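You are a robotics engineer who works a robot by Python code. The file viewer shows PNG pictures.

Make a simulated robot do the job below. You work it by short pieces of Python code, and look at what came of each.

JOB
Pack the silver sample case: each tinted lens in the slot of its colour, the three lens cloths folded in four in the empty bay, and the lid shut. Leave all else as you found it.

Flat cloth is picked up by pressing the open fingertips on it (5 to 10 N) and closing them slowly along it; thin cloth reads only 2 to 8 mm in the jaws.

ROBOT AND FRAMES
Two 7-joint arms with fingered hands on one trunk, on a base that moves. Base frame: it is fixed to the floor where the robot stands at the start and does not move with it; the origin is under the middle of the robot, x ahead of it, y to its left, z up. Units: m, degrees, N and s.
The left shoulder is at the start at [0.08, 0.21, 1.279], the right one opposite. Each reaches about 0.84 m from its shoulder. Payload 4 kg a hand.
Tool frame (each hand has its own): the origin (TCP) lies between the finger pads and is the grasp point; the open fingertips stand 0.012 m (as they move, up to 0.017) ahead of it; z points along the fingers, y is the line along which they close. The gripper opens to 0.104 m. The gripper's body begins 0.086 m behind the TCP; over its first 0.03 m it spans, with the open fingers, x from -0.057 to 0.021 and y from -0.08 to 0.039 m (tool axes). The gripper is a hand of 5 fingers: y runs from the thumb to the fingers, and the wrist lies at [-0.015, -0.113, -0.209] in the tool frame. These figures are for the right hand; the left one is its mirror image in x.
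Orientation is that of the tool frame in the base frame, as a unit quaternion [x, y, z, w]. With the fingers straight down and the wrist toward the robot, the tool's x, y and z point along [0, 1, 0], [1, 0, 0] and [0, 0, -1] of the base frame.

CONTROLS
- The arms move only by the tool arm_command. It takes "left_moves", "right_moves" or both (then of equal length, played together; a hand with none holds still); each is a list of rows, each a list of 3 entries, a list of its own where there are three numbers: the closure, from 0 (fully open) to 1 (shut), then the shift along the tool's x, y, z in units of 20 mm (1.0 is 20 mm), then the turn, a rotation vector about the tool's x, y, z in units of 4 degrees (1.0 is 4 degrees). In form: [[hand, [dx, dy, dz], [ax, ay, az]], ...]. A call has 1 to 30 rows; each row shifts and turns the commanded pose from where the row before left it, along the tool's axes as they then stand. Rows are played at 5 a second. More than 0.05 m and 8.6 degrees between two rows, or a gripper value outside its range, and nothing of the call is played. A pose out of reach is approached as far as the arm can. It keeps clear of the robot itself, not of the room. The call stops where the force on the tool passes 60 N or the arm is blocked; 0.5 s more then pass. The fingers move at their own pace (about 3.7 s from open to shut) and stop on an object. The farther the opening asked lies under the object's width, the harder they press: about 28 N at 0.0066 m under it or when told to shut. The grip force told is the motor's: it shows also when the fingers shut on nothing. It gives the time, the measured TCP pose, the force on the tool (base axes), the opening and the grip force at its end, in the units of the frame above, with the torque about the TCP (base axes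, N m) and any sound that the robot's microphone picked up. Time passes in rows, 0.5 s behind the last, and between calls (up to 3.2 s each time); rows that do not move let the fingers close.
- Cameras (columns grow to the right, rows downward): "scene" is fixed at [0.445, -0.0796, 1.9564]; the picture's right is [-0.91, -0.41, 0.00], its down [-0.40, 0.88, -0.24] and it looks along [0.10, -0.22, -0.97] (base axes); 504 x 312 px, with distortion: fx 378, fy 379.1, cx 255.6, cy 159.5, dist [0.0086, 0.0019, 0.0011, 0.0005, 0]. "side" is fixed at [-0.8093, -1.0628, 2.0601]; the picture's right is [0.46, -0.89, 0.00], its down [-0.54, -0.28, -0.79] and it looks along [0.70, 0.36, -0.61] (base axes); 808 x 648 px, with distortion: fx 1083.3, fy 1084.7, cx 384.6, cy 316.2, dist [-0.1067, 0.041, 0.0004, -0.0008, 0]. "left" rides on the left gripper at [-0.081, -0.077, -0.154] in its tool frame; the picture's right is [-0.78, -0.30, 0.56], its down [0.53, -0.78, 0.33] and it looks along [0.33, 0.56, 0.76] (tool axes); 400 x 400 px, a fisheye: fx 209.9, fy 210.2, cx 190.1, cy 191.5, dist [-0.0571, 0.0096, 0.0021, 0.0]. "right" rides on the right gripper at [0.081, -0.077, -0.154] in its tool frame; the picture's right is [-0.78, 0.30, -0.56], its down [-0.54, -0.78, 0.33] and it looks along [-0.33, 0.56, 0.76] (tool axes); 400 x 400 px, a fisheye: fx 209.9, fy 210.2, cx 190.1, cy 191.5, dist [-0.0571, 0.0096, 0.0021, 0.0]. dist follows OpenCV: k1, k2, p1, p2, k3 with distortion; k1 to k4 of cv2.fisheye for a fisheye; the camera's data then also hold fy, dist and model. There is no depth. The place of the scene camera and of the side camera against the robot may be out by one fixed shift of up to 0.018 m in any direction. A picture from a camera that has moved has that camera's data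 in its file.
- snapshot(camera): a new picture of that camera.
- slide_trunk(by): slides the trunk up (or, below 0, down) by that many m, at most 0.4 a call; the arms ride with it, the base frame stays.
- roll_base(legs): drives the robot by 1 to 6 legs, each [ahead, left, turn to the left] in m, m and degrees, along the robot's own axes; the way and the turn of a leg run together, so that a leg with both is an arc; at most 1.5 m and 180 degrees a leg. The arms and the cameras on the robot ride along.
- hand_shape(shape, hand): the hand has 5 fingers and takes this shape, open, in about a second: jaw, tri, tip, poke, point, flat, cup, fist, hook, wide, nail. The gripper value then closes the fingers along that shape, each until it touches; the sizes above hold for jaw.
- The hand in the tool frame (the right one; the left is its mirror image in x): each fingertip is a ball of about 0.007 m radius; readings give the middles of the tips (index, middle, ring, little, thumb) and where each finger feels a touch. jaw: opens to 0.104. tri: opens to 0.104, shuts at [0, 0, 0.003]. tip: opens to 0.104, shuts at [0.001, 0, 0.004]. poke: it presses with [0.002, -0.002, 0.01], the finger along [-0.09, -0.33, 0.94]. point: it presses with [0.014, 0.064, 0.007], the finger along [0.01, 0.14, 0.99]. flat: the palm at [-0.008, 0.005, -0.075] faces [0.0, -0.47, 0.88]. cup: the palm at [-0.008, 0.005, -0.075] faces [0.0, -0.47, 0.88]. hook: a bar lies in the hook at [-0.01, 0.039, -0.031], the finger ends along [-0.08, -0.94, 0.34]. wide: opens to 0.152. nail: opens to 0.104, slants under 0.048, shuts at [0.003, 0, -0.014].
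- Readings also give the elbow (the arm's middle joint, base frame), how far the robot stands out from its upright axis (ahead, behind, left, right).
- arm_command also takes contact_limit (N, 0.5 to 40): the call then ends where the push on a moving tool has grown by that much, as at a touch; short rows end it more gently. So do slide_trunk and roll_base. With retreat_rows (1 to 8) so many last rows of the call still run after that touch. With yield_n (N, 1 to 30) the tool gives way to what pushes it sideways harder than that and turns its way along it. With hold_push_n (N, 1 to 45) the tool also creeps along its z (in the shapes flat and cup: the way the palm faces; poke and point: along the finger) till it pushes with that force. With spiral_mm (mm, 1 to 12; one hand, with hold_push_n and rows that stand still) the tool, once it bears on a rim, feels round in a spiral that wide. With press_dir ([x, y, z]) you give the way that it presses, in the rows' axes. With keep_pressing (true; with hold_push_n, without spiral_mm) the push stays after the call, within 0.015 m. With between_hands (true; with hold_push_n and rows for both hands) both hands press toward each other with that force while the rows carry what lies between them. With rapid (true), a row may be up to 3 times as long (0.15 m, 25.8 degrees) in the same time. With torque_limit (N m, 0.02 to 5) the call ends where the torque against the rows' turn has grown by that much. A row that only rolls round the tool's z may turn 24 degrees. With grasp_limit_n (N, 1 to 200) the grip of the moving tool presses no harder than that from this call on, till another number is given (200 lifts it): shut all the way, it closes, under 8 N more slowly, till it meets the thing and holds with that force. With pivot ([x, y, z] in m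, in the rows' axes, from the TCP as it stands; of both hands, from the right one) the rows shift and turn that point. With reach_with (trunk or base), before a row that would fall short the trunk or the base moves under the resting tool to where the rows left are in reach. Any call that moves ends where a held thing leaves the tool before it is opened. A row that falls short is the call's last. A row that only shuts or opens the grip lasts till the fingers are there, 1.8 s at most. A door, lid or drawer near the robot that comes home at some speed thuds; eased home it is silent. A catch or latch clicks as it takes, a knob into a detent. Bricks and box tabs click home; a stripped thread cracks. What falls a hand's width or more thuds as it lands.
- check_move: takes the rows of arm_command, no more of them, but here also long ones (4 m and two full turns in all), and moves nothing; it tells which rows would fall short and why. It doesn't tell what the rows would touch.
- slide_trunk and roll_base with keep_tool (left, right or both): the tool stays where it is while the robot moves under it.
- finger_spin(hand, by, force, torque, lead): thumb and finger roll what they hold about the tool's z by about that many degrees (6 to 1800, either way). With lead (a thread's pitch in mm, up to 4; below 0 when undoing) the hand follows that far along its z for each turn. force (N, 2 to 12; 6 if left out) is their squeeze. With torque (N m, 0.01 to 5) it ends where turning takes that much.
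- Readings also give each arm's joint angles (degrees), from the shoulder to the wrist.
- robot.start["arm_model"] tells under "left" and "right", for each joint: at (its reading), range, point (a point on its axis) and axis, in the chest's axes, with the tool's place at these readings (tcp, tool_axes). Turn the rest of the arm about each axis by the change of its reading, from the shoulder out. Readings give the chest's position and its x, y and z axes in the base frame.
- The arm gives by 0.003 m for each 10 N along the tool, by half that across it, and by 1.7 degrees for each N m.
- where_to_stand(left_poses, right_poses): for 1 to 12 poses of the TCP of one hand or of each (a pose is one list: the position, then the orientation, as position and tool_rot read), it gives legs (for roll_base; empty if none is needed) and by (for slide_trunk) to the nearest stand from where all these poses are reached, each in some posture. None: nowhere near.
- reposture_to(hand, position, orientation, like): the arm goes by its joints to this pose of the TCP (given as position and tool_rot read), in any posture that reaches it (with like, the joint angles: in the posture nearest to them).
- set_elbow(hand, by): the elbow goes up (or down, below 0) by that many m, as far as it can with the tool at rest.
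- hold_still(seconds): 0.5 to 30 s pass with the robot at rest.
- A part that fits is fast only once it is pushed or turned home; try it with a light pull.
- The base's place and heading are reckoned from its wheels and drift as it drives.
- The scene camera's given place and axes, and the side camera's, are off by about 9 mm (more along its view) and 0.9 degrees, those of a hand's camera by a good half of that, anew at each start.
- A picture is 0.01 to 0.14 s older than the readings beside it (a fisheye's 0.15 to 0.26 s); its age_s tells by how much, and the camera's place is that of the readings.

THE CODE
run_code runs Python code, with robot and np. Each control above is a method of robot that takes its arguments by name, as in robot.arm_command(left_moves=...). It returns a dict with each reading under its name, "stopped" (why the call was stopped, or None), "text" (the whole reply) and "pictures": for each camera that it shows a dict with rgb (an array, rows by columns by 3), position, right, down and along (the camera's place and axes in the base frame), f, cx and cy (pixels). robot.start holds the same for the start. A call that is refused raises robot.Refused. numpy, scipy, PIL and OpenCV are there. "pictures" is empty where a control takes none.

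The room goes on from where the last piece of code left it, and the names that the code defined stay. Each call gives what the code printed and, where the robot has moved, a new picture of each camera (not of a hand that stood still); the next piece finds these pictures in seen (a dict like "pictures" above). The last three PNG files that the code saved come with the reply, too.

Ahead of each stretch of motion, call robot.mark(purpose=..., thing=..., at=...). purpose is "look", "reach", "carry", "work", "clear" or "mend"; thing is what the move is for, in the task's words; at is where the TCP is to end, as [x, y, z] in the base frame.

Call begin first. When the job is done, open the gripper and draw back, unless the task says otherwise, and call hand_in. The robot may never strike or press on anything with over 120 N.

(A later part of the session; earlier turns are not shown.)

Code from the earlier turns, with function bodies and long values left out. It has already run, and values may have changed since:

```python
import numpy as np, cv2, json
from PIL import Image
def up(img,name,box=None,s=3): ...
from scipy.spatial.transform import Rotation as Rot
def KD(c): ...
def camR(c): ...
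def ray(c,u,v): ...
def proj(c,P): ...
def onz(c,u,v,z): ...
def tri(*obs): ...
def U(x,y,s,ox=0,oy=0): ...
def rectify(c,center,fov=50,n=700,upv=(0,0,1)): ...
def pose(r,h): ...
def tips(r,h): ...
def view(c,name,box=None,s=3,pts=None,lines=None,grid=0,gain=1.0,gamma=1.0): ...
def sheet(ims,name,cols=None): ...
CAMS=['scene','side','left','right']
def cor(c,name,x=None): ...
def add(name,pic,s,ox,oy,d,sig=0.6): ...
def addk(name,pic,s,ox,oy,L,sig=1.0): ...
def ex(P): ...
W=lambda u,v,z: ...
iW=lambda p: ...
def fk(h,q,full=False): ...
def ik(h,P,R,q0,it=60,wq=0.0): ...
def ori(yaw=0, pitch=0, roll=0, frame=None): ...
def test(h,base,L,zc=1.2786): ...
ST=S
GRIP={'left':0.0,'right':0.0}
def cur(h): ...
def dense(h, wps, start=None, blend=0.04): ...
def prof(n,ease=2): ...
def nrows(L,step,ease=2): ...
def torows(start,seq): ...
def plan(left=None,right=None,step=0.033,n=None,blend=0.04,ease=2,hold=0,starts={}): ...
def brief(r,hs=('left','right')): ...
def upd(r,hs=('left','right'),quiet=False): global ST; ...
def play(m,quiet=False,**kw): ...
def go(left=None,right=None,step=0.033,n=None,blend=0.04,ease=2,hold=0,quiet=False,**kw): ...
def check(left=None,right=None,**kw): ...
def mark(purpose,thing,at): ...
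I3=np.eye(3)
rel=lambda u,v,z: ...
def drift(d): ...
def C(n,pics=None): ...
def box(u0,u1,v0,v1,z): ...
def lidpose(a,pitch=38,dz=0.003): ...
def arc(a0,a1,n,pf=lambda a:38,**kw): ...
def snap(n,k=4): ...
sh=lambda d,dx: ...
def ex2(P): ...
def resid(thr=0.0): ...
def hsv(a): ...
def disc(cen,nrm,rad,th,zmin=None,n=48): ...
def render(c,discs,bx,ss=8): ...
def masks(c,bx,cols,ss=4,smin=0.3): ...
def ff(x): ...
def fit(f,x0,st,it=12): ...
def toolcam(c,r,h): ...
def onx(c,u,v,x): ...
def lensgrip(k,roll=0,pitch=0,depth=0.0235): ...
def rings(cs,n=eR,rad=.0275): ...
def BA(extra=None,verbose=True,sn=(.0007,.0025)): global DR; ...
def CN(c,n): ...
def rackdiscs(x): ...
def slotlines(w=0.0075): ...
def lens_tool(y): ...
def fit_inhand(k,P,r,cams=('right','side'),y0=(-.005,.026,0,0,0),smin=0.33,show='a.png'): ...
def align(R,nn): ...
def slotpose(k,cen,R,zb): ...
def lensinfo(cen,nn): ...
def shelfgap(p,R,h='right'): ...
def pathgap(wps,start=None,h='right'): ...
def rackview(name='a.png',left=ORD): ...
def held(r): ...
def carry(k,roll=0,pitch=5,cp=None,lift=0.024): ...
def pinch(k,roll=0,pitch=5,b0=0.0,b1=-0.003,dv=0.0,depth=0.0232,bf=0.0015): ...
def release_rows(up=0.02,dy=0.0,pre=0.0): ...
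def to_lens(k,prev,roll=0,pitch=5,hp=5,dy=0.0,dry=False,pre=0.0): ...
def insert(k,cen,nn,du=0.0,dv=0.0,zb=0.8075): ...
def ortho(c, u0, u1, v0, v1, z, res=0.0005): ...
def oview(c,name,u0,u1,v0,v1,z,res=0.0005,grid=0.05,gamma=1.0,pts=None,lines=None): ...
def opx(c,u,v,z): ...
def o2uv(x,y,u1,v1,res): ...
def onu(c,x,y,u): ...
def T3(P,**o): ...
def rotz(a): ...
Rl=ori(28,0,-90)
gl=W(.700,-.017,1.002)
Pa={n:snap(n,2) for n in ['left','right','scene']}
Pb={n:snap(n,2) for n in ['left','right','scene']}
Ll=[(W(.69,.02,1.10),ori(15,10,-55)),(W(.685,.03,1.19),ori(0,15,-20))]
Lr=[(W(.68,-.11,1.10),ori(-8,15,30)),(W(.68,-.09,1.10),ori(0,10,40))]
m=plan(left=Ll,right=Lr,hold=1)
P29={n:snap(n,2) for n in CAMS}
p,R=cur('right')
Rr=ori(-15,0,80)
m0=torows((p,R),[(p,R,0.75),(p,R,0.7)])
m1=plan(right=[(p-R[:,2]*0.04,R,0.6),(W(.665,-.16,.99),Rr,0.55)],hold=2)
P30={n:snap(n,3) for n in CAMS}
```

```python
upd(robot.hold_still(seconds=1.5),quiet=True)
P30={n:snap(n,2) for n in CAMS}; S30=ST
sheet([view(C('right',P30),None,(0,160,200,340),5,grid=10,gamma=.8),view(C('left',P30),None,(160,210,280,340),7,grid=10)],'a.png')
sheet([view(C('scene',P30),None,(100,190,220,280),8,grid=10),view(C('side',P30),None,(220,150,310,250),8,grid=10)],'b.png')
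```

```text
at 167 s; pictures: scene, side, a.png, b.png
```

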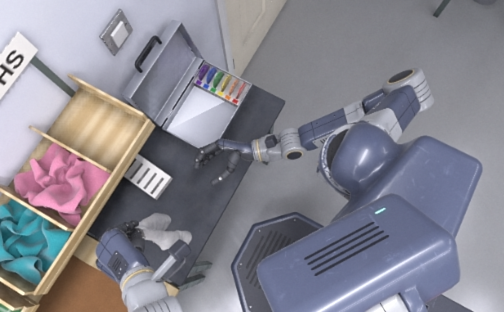

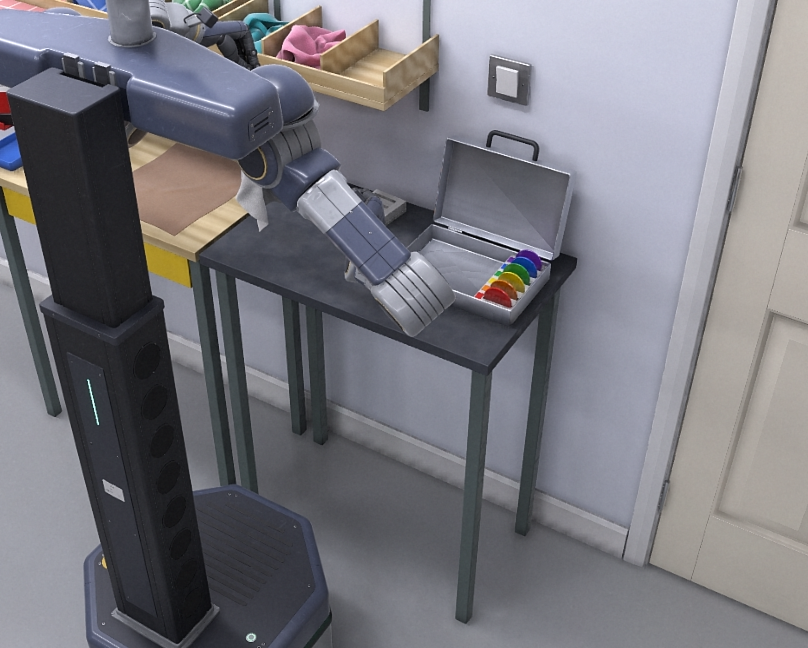

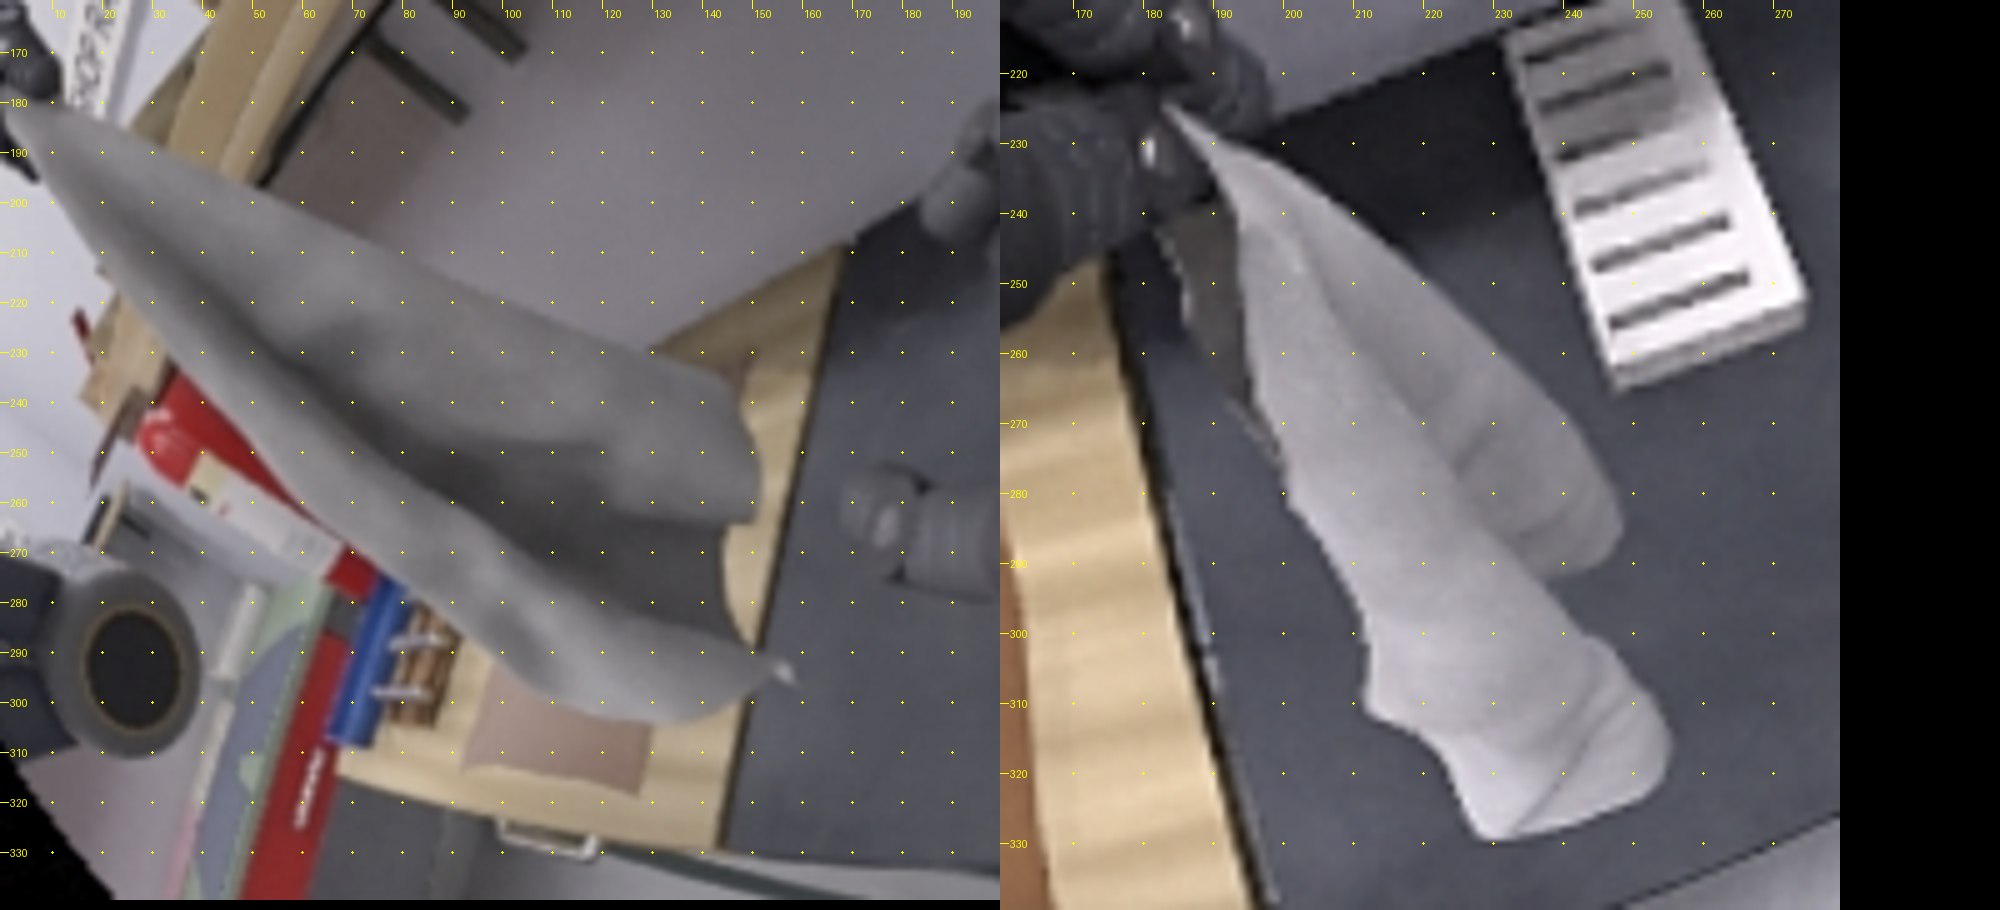

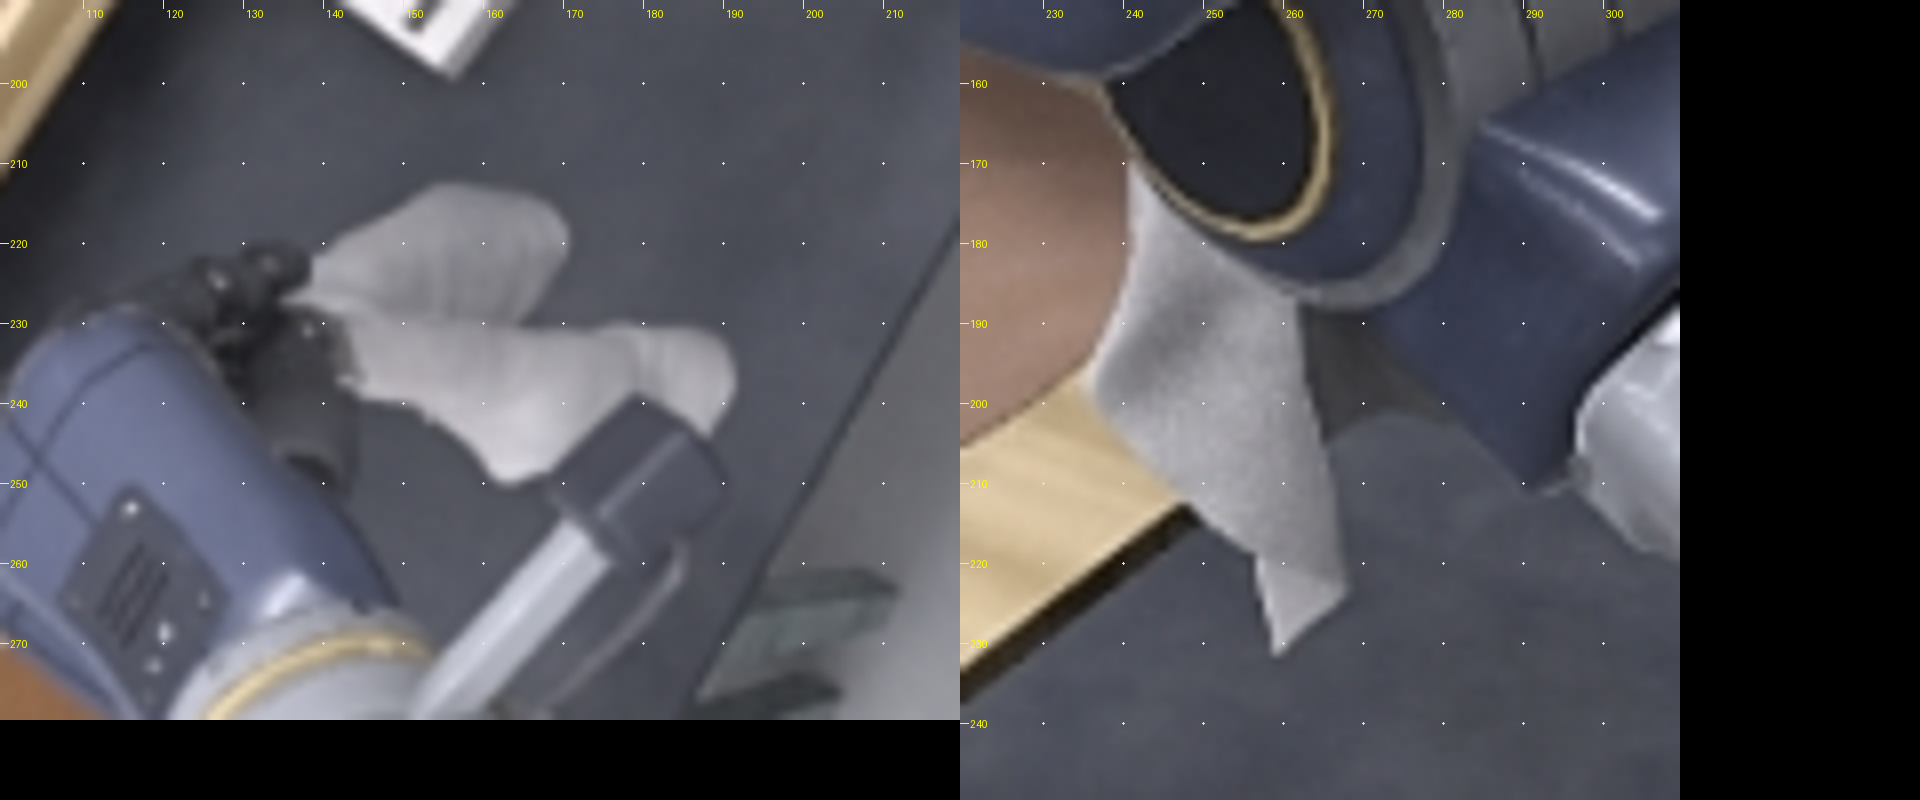

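```python
pl,Rl_=cur('left')
Cc,e=T3(P30,right=(158.3,296.8),side=(259,231.5)); print('C',Cc,e,'diag from TCP',np.linalg.norm(Cc-iW(pl)))
print('flute',*T3(P30,scene=(163,250),side=(236,198),left=(229,329)))
print('flute2',*T3(P30,scene=(191,238),side=(268,223.5),left=(255,316)))
def onsphere(c,uv,ctr,L):
    o,d=ray(c,*uv); b=d@(o-ctr); t=-b+np.sqrt(b*b-((o-ctr)@(o-ctr)-L*L)); return o+d*t
for L in (.2,.22,.24):
    Bp=onsphere(C('left',P30),(211.5,311),pl,L); print(L,iW(Bp),proj(C('scene',P30),Bp),proj(C('side',P30),Bp))
for yaw,pit,rol in ((60,20,0),(75,25,0),(90,25,0),(45,45,0),(30,70,0),(60,40,10),(-150,0,0)):
    print(yaw,pit,rol,robot.check_move(**plan(left=[(W(.69,.08,1.18),ori(yaw,pit,rol))]))['text'].split('left fingertips')[0])
```

```text
C [0.6579 0.0245 0.8623] [0.0012 0.0012] diag from TCP 0.3284971606913363
flute [0.6459 0.0585 0.9376] [0.0246 0.0055 0.0217]
flute2 [ 0.6369 -0.0036  0.8994] [0.0132 0.0107 0.0025]
0.2 [0.6592 0.0598 0.9936] [[162.6342 249.5369]] [[239.8533 168.7258]]
0.22 [0.6648 0.0632 0.9731] [[162.0041 249.8137]] [[241.0739 176.1269]]
0.24 [0.6703 0.0665 0.9529] [[161.4069 250.0762]] [[242.2607 183.317 ]]
60 20 0 left hand would fall short: row 7, 8, 9, 10, 11 (row 7: the arm would meet the robot's body; short by 0.005 m and 6.0 degrees; another posture of the arm reaches the last pose; with reach_with the robot looks for a place from which the rows are in reach)

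75 25 0 left hand would fall short: row 7, 8, 9, 10, 11, 12, 13 (row 7: the arm would meet the robot's body; short by 0.004 m and 7.0 degrees; another posture of the arm reaches the last pose; with reach_with the robot looks for a place from which the rows are in reach)

90 25 0 left hand would fall short: row 7, 8, 9, 10, 11, 12, 13, 14, 15 (row 7: the arm would meet the robot's body; short by 0.004 m and 7.0 degrees; another posture of the arm reaches the last pose; with reach_with the robot looks for a place from which the rows are in reach)

45 45 0 left hand would fall short: row 6, 7, 8, 9, 10 (row 6: the arm would meet the robot's body; short by 0.005 m and 6.0 degrees; another posture of the arm reaches the last pose; with reach_with the robot looks for a place from which the rows are in reach)

30 70 0 left hand would fall short: row 5, 6, 8, 9, 10, 11 (row 5: the arm would meet the robot's body; short by 0.005 m and 7.0 degrees; another posture of the arm reaches the last pose; with reach_with the robot looks for a place from which the rows are in reach)

60 40 10 left hand would fall short: row 6, 7, 8, 9, 10, 11, 12 (row 6: the arm would meet the robot's body; short by 0.004 m and 6.0 degrees; another posture of the arm reaches the last pose; with reach_with the robot looks for a place from which the rows are in reach)

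-150 0 0 every row is in reach
at 167 s; pictures: scene, side
```

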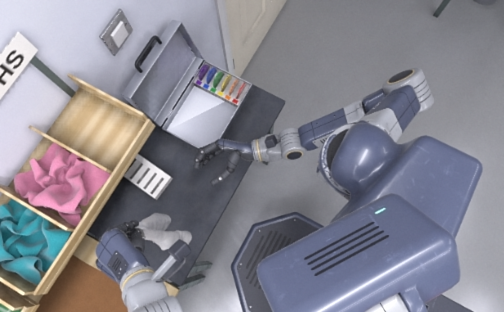

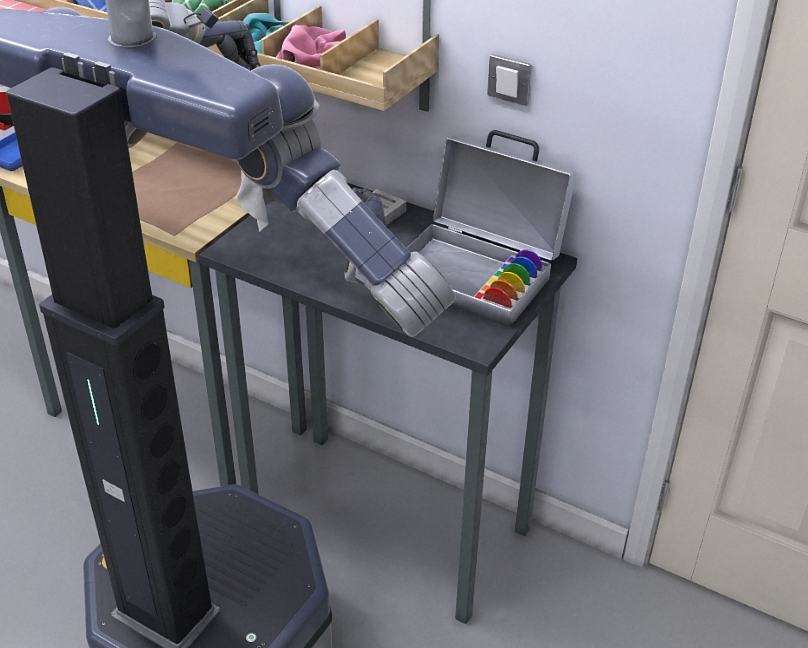

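```python
def chk(**kw):
    m=plan(**kw); n=len(next(iter(m.values())))
    if n>30: m=plan(**{**kw,'n':30})
    t=robot.check_move(**m)['text']; return '%d rows: '%n+t.split('\nleft fingertips')[0].split('\nright fingertips')[0]
for pos in ((.70,.05,1.17),(.71,.10,1.15)):
  for yaw,pit,rol in ((-35,5,80),(-20,10,65),(-50,0,90),(0,10,45),(-30,20,60)):
    print(pos,yaw,pit,rol,chk(left=[(W(*pos),ori(yaw,pit,rol))]))
test('left',(.289,-.05),[('a',(.685,.03,1.19),(0,15,-20)),('b',(.7,.05,1.17),(-15,10,30)),('c',(.7,.05,1.17),(-35,5,80))])
```

```text
(0.7, 0.05, 1.17) -35 5 80 16 rows: left hand would fall short: row 11, 12, 13, 14, 15 (row 11: the arm would meet the robot's body; short by 0.002 m and 6.0 degrees; another posture of the arm reaches the last pose; with reach_with the robot looks for a place from which the rows are in reach)
(0.7, 0.05, 1.17) -20 10 65 13 rows: left hand would fall short: row 9, 10, 11, 12 (row 9: the arm would meet the robot's body; short by 0.002 m and 5.0 degrees; another posture of the arm reaches the last pose; with reach_with the robot looks for a place from which the rows are in reach)
(0.7, 0.05, 1.17) -50 0 90 17 rows: left hand would fall short: row 13, 14, 15, 16 (row 13: the arm would meet the robot's body; short by 0.002 m and 7.0 degrees; another posture of the arm reaches the last pose; with reach_with the robot looks for a place from which the rows are in reach)
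(0.7, 0.05, 1.17) 0 10 45 11 rows: left hand would fall short: row 8, 9, 10 (row 8: the arm would meet the robot's body; short by 0.002 m and 4.0 degrees; another posture of the arm reaches the last pose; with reach_with the robot looks for a place from which the rows are in reach)
(0.7, 0.05, 1.17) -30 20 60 13 rows: left hand would fall short: row 10, 11, 12 (row 10: the arm would meet the robot's body; short by 0.001 m and 3.0 degrees; another posture of the arm reaches the last pose; with reach_with the robot looks for a place from which the rows are in reach)
(0.71, 0.1, 1.15) -35 5 80 16 rows: left hand would fall short: row 13, 14, 15 (row 13: the arm would meet the robot's body; short by 0.006 m and 7.0 degrees; another posture of the arm reaches the last pose; with reach_with the robot looks for a place from which the rows are in reach)
(0.71, 0.1, 1.15) -20 10 65 13 rows: left hand would fall short: row 11, 12 (row 11: the arm would meet the robot's body; short by 0.008 m and 8.0 degrees; another posture of the arm reaches the last pose; with reach_with the robot looks for a place from which the rows are in reach)
(0.71, 0.1, 1.15) -50 0 90 17 rows: left hand would fall short: row 15, 16 (row 15: the arm would meet the robot's body; short by 0.006 m and 7.0 degrees; another posture of the arm reaches the last pose; with reach_with the robot looks for a place from which the rows are in reach)
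(0.71, 0.1, 1.15) 0 10 45 11 rows: left hand would fall short: row 10, 11 (row 10: the arm would meet the robot's body; short by 0.006 m and 5.0 degrees; another posture of the arm reaches the last pose; with reach_with the robot looks for a place from which the rows are in reach)
(0.71, 0.1, 1.15) -30 20 60 13 rows: every row is in reach
a [   8.   47.  -24.  138.   22. -113.   44.] 0.04 9.8 elbow [0.5717 0.1982 1.0618]
b [  22.  112.  -86.  125.   62. -105.   76.] 0.0 0.0 elbow [0.6172 0.2834 1.3913]
c [ -18.  120. -132.  123.   56. -113.   73.] 0.012 2.9 elbow [0.6106 0.0978 1.4424]
at 167 s; pictures: scene, side
```

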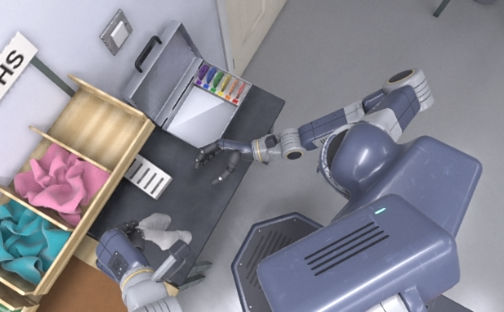

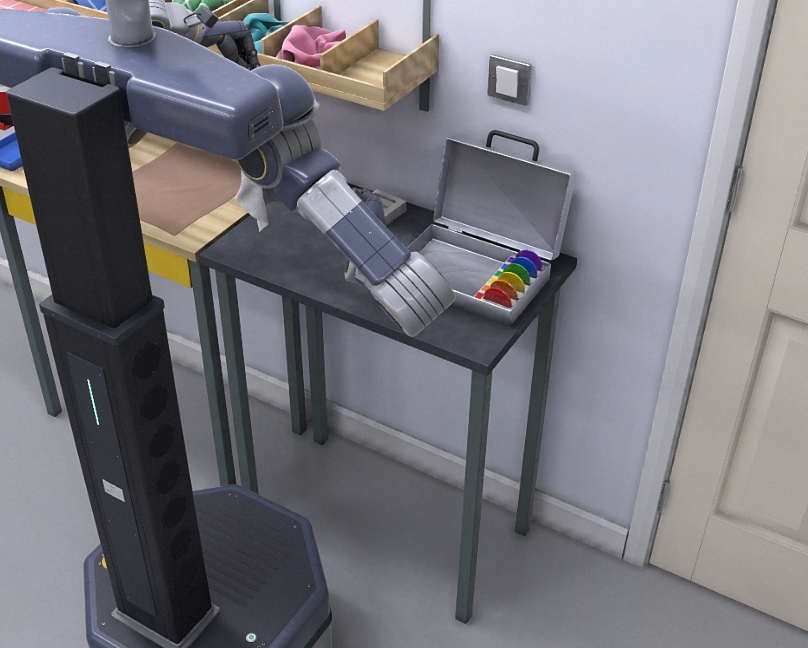

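```python
for sh_ in ((.09,0),(.09,-.04)):
  S_=lambda u,v,z:W(u+sh_[0],v+sh_[1],z)
  pl,Rl_=cur('left'); pr,Rr_=cur('right')
  for pos,o in (((.70,.03,1.17),(-35,10,75)),((.70,.0,1.17),(-30,15,70)),((.70,.06,1.17),(-25,15,70))):
    print(sh_,pos,o,chk(left=[(pl+W(*sh_,0),Rl_),(S_(*pos),ori(*o))],right=[(pr+W(*sh_,0),Rr_),(S_(.64,pos[1]-.08,.97),ori(-40,0,90))]))
```

```text
(0.09, 0) (0.7, 0.03, 1.17) (-35, 10, 75) 17 rows: every row is in reach
(0.09, 0) (0.7, 0.0, 1.17) (-30, 15, 70) 17 rows: every row is in reach
(0.09, 0) (0.7, 0.06, 1.17) (-25, 15, 70) 17 rows: every row is in reach
(0.09, -0.04) (0.7, 0.03, 1.17) (-35, 10, 75) 18 rows: every row is in reach
(0.09, -0.04) (0.7, 0.0, 1.17) (-30, 15, 70) 17 rows: right hand would fall short: row 15 (row 15: joint 3 at its end (1 is at the shoulder); short by 0.008 m and 2.0 degrees; another posture of the arm reaches the last pose; with reach_with the robot looks for a place from which the rows are in reach)
(0.09, -0.04) (0.7, 0.06, 1.17) (-25, 15, 70) 17 rows: every row is in reach
at 167 s; pictures: scene, side
```

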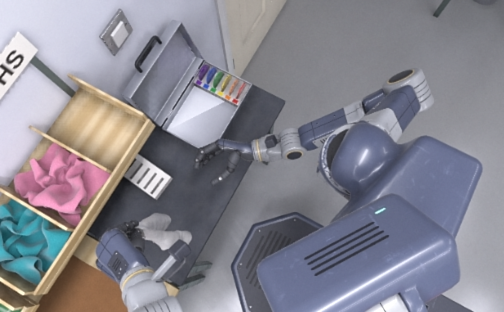

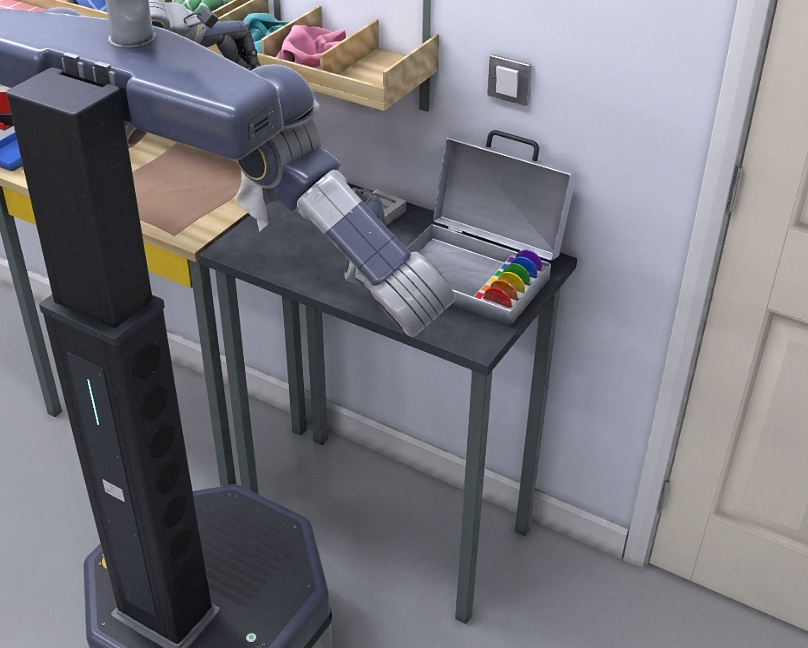

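```python
mark('reach','second corner of the white lens cloth',W(.68,.02,.96))
r=upd(robot.roll_base(legs=[[-0.09,0,0]],keep_tool='left'))
print(r['robot x, y, heading'])
Ll=[(W(.70,.04,1.18),ori(-32,12,75))]; Lr=[(W(.62,-.09,.97),ori(-35,0,88))]
t=chk(left=Ll,right=Lr); print(t)
if 'every row' in t:
    r=go(left=Ll,right=Lr,step=0.026,hold=3)
    P31={n:snap(n,1) for n in CAMS}; S31=ST
    sheet([Image.fromarray(rectify(C('right',P31),W(.70,.04,1.0),75,900)),Image.fromarray(rectify(C('left',P31),W(.70,.04,1.0),70,900))],'a.png')
```

```text
L uvz [0.6875 0.0306 1.1892] F [-0.7 -0.3 -1.1] w 0.0 gf 24.7 q [  25   54  -39  121   32 -100   48] el [0.48 0.27 1.09] 
R uvz [ 0.5768 -0.1599  0.9889] F [-1.2  1.3  0.8] w 0.0456 gf 0.1 q [  99   60 -146  111   51   22   69] el [ 0.22 -0.53  1.15] 
 t 169.5 stopped: None 
[0.1972, -0.0662, -4.3]
15 rows: right hand would fall short: row 4, 5, 6, 7, 8, 9, 10, 11, 12, 13 (row 4: joint 1, 3 at its end (1 is at the shoulder); short by 0.003 m and 1.0 degrees; another posture of the arm reaches the last pose; with reach_with the robot looks for a place from which the rows are in reach)
at 170 s; pictures: scene, right, side
```

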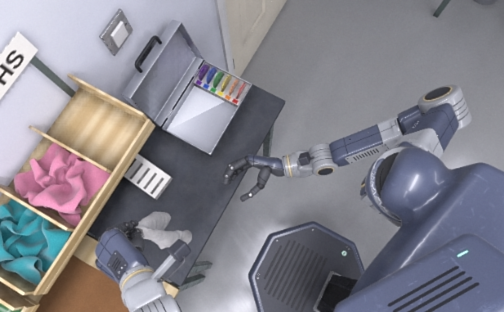

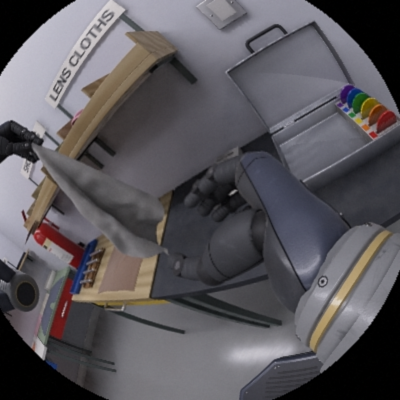

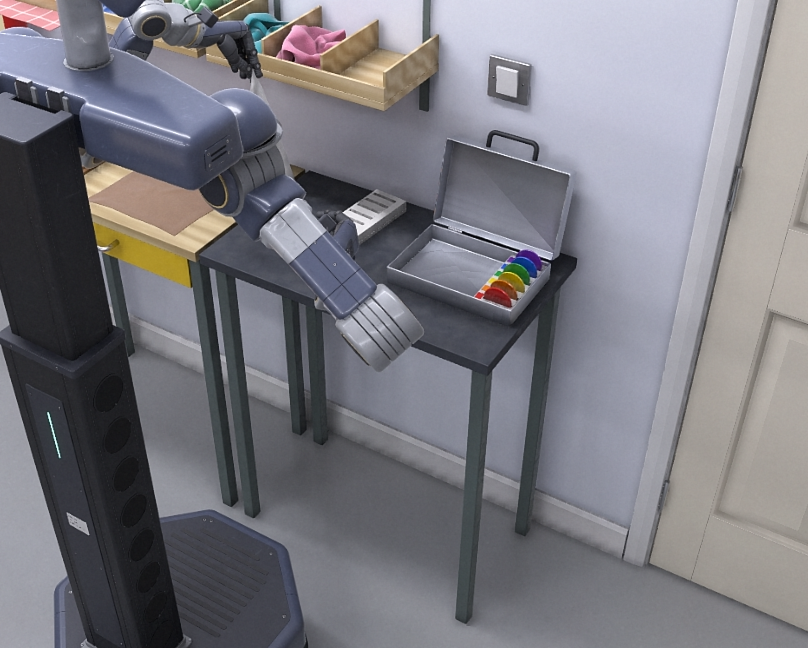

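```python
for Lr in ([(W(.64,-.12,.97),ori(-20,0,80)),(W(.645,-.08,.97),ori(-30,0,85))],[(W(.65,-.10,.97),ori(-15,0,80))],[(W(.64,-.09,.97),ori(-25,0,75))]):
    t=chk(left=Ll,right=Lr); print(t)
    if 'every row' in t: break
if 'every row' in t:
    r=go(left=Ll,right=Lr,step=0.026,hold=3)
    P31={n:snap(n,1) for n in CAMS}; S31=ST
    sheet([Image.fromarray(rectify(C('right',P31),W(.70,.04,1.0),75,900)),Image.fromarray(rectify(C('left',P31),W(.70,.04,1.0),70,900))],'a.png')
```

```text
15 rows: every row is in reach
L uvz [0.6996 0.0407 1.1804] F [-1.2  0.2 -2.6] w 0.0 gf 24.8 q [   4  104 -113  111   25 -116   50] el [0.56 0.2  1.36] 
R uvz [ 0.6444 -0.0799  0.9701] F [-1.7  1.8  0.8] w 0.0456 gf 0.1 q [ 100   30 -147  101   85   25   22] el [ 0.24 -0.42  1.03] 
 t 174.5 stopped: None {'left_mean force': [-1.19, 0.32, -2.43], 'right_mean force': [-1.71, 1.67, 0.77], "left joints allow a turn about the tool's z of": [40.0, -10.0], "right joints allow a turn about the tool's z of": [0.0, -270.0]}
at 175 s; pictures: scene, right, left, side, a.png
```

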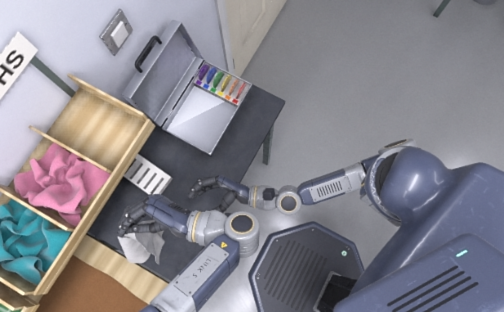

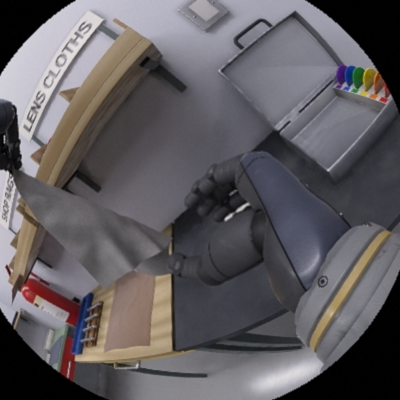

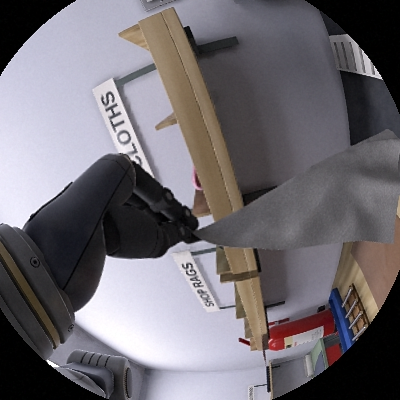

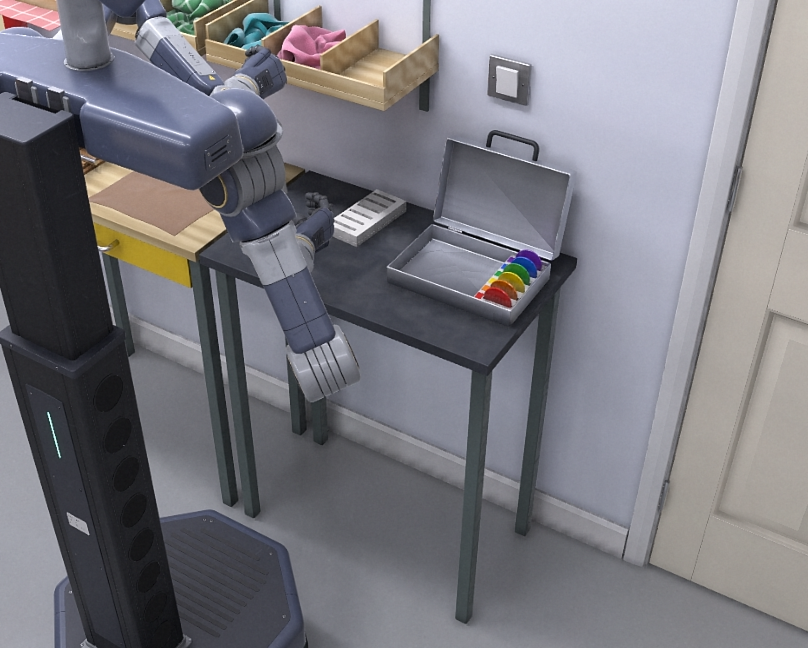

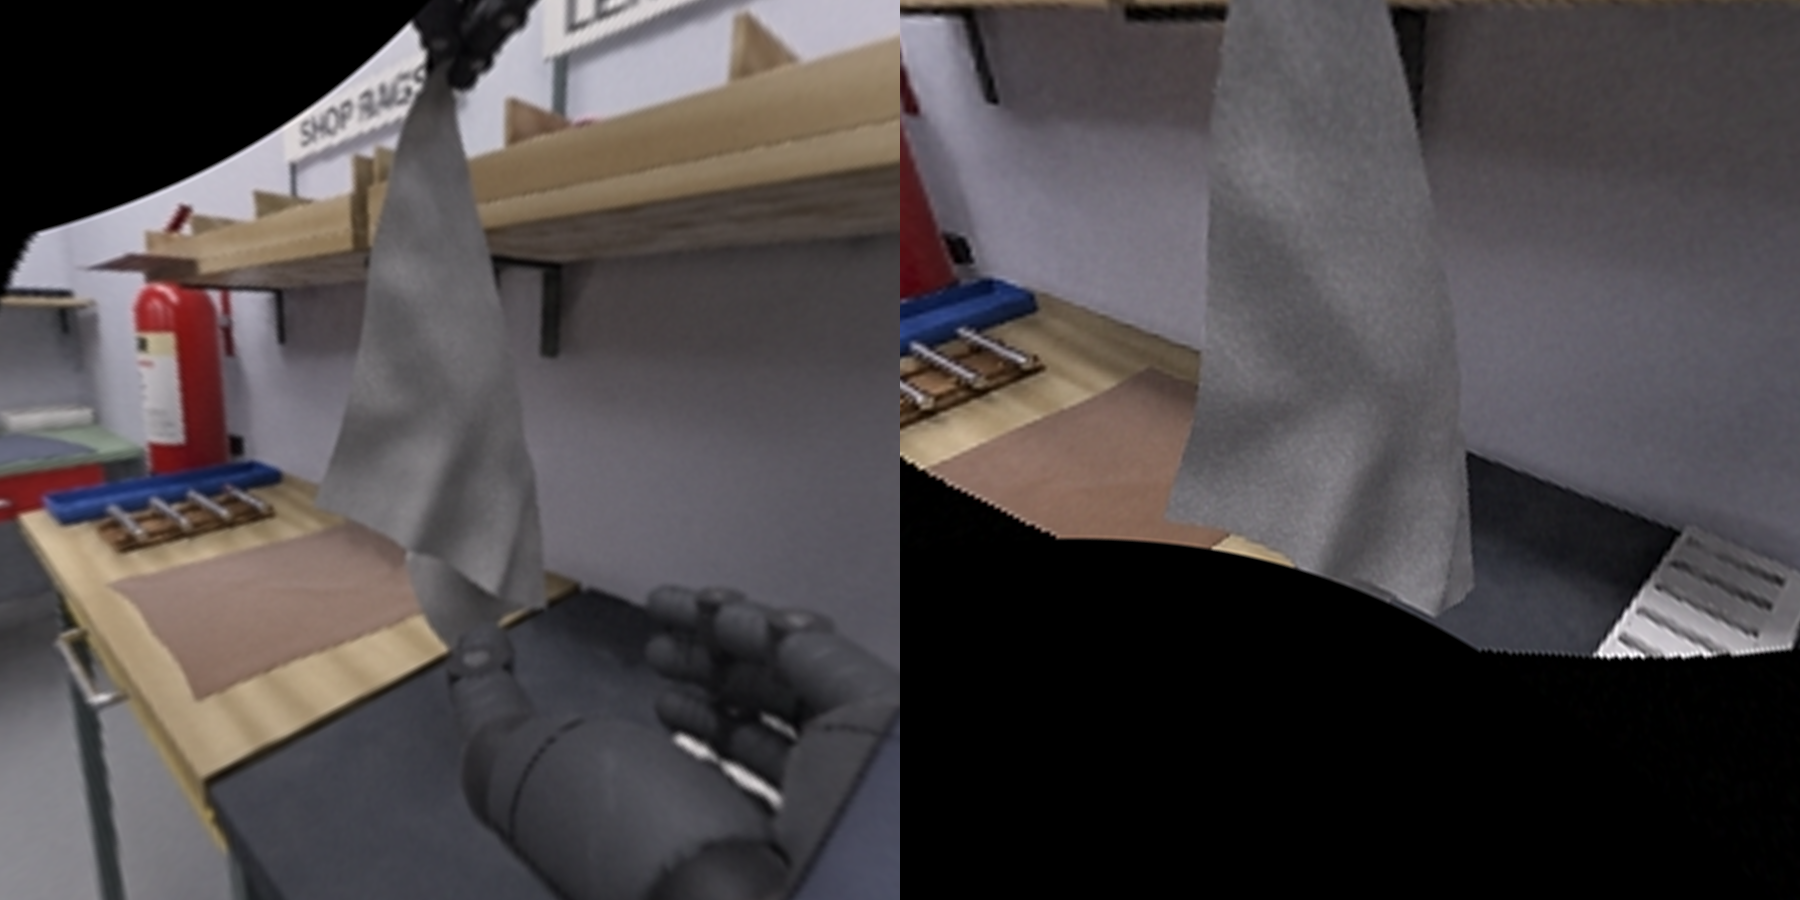

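```python
P31={n:snap(n,1) for n in CAMS}
sheet([view(C('right',P31),None,(0,150,200,310),5,grid=10,gamma=.7),view(C('left',P31),None,(170,110,400,270),5,grid=10,gamma=.7)],'a.png')
view(C('scene',P31),'b.png',(100,190,220,290),9,grid=10)
```

```text
at 178 s; pictures: b.png
```

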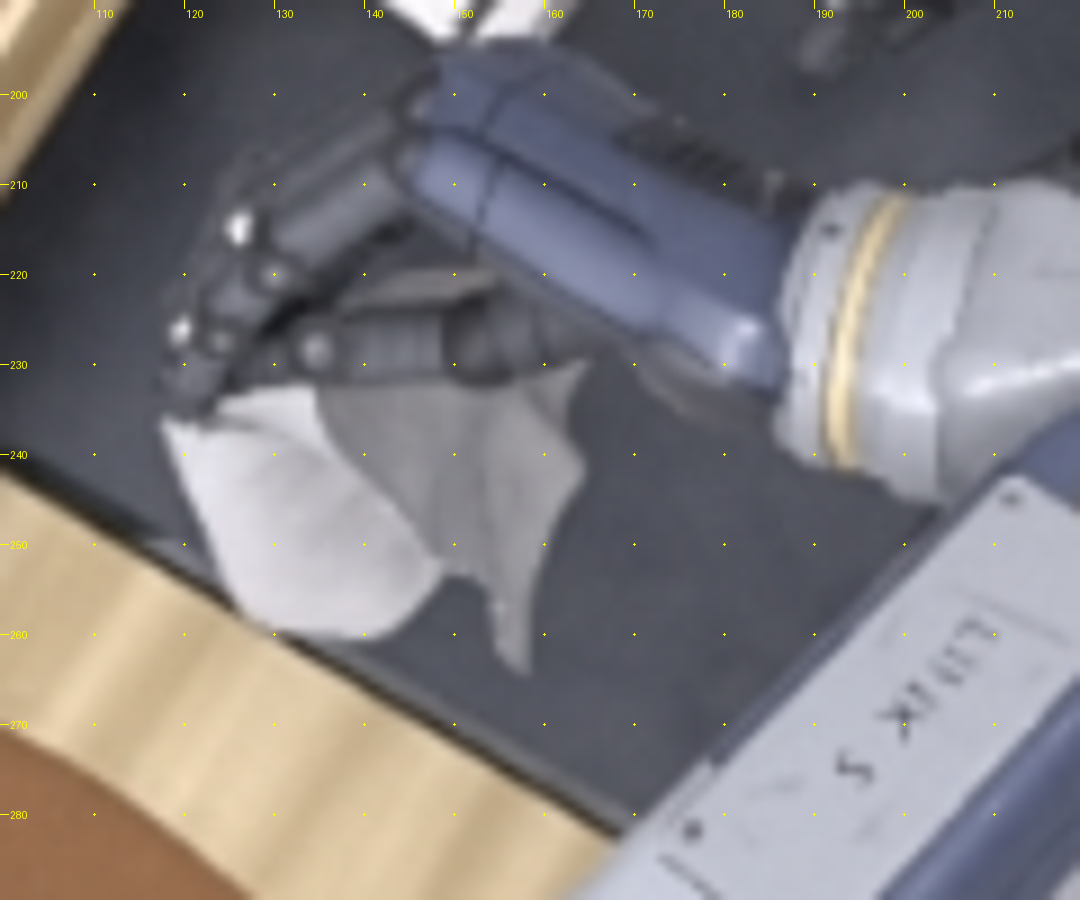

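View /workdir/runs/start0/a.png

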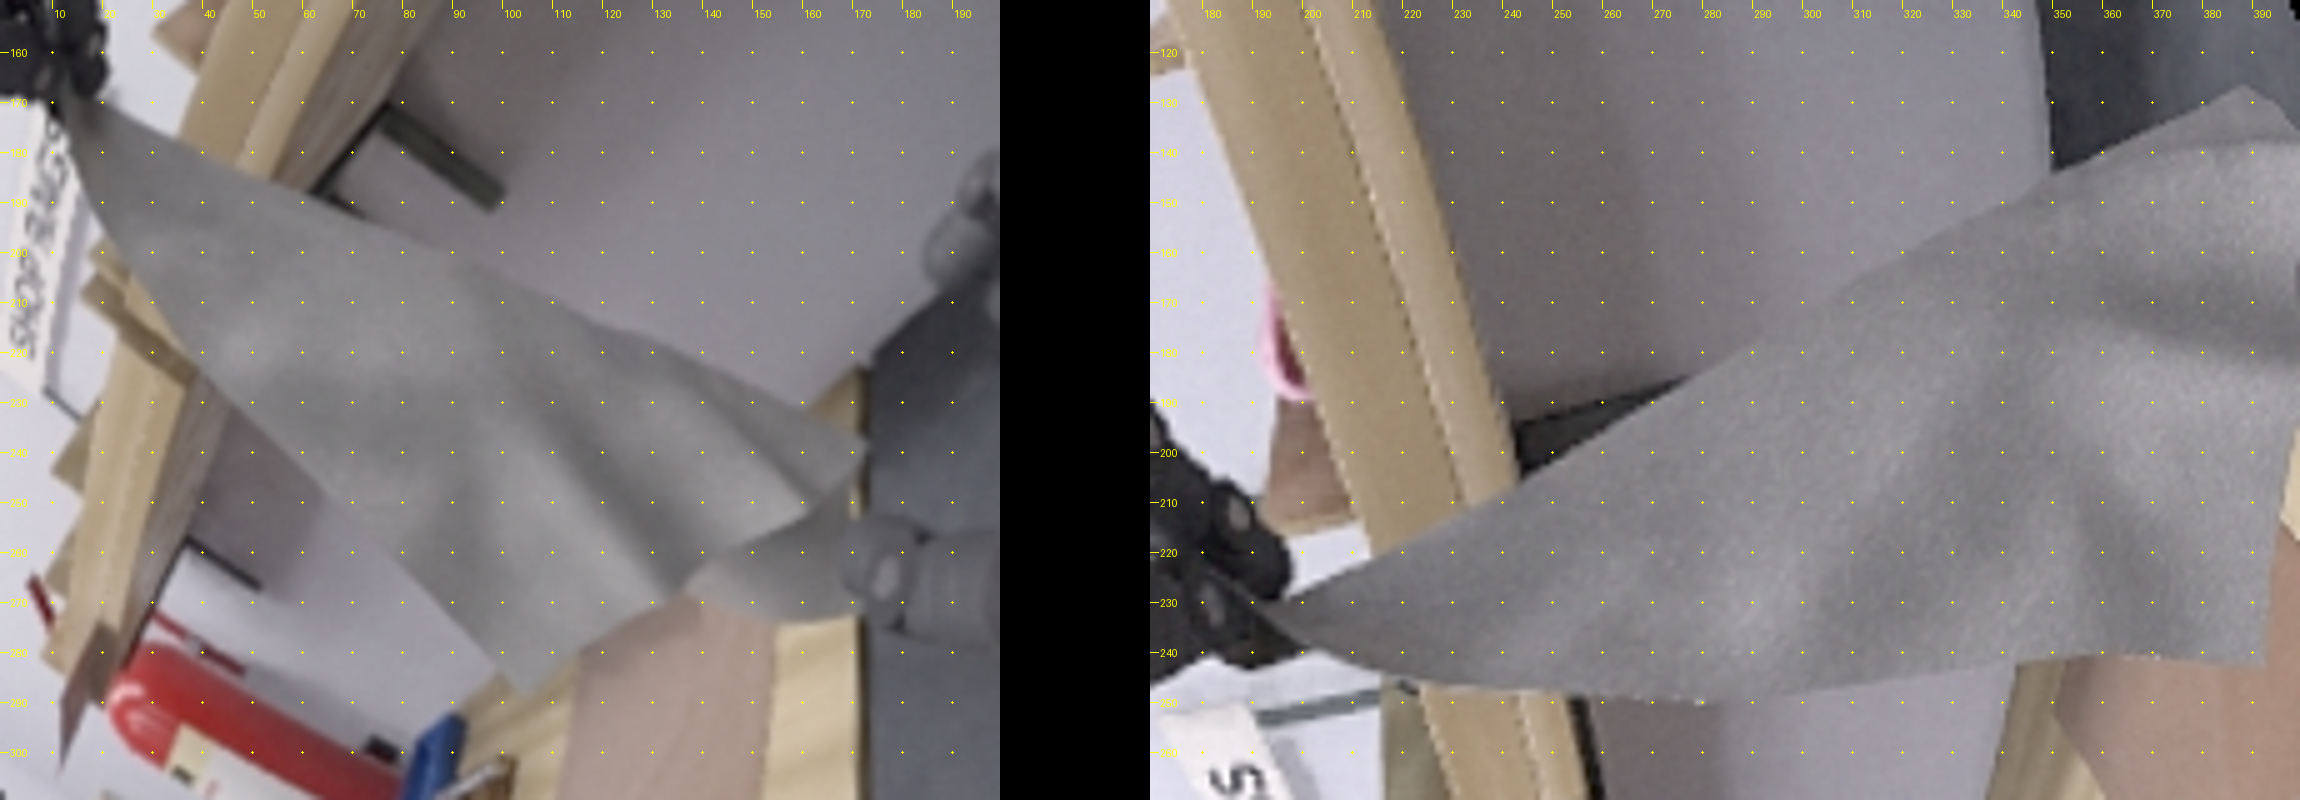

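```python
print('B',*T3(P31,right=(104.5,288),left=(392.5,242),scene=(157.5,264.5)))
L1=[(W(.725,.185,1.15),ori(-15,10,45))]
R1=[(W(.62,-.20,1.0),ori(-10,5,45),0.5),(W(.64,-.32,1.0),ori(0,10,10),0.5)]
L2=[(W(.72,.165,1.10),ori(-15,10,45)),(W(.705,.04,.965),ori(-15,10,42)),(W(.69,-.07,.865),ori(-15,10,40)),(W(.682,-.125,.83),ori(-15,10,40))]
print(chk(left=L1,right=R1)); print(chk(left=L1+L2,right=R1+[R1[-1]]))
```

```text
B [0.6567 0.1001 0.969 ] [0.0009 0.0013 0.0006]
13 rows: right hand would fall short: row 10, 11, 12, 13 (row 10: the arm would meet the robot's body; short by 0.012 m and 4.0 degrees; another posture of the arm reaches the last pose; with reach_with the robot looks for a place from which the rows are in reach)
21 rows: right hand would fall short: row 16, 17, 18, 19, 20, 21 (row 16: the arm would meet the robot's body; short by 0.005 m and 2.0 degrees; another posture of the arm reaches the last pose; with reach_with the robot looks for a place from which the rows are in reach)
at 178 s; pictures: scene, side
```

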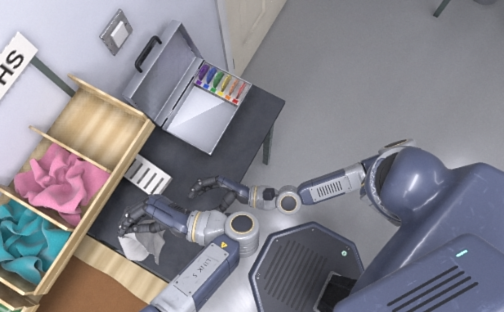

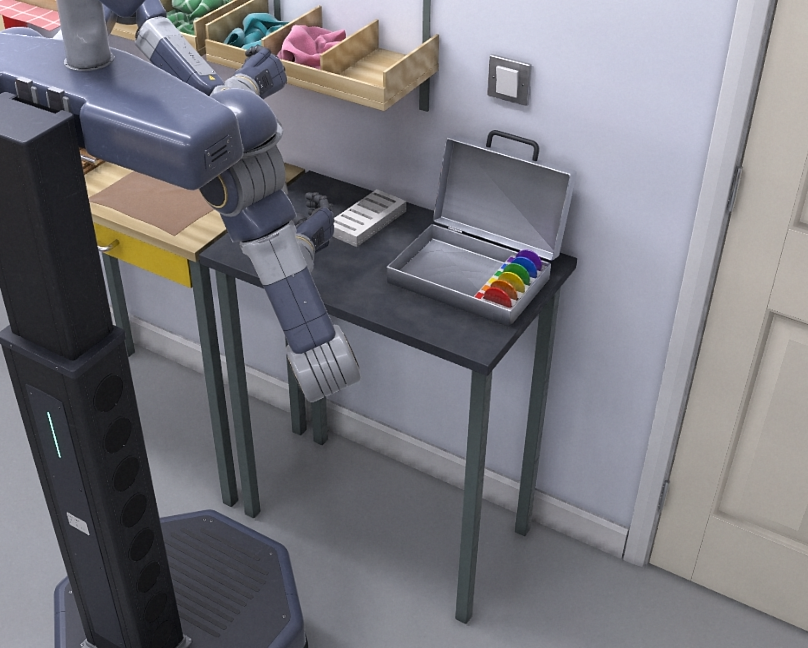

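```python
mark('carry','white lens cloth',L2[-1][0])
r=go(left=L1,step=0.028)
def quat(R): return [float(x) for x in Rot.from_matrix(R).as_quat()]
def repost(h,p,R,like):
    r=robot.reposture_to(hand=h,position=[float(x) for x in p],orientation=quat(R),like=[float(x) for x in like]); return upd(r,(h,))
qn,e,_=ik('right',np.array([.64-.2,-.31+.05,1.0-1.279]),ori(0,5,10,I3),[55,25,-55,110,20,-80,10]); print(qn,e)
mark('clear','white lens cloth',W(.64,-.31,1.0))
r=repost('right',W(.64,-.31,1.0),ori(0,5,10),qn)
P32={n:snap(n,1) for n in CAMS}
sheet([view(C('left',P32),None,s=2),view(C('scene',P32),None,(40,150,240,312),4)],'a.png')
```

```text
L uvz [0.7254 0.1855 1.1491] F [-1.9 -0.9 -2. ] w 0.0 gf 24.7 q [ 44 102 -96 116  36 -89  50] el [0.47 0.38 1.34] 
 t 180.0 stopped: None {"left joints allow a turn about the tool's z of": [0.0, -60.0]}
[ 64.3846  15.2945 -45.3309 119.5152  29.4157 -88.9599  -2.6215] 1.2616889977758726e-05
R uvz [ 0.6401 -0.3099  1.0004] F [-0.   0.4  1.4] w 0.0456 gf 0.0 q [ 66  15 -47 120  29 -89  -2] el [ 0.29 -0.33  0.99] 
 t 183.4 stopped: None
at 184 s; pictures: scene, right, left, side, a.png
```

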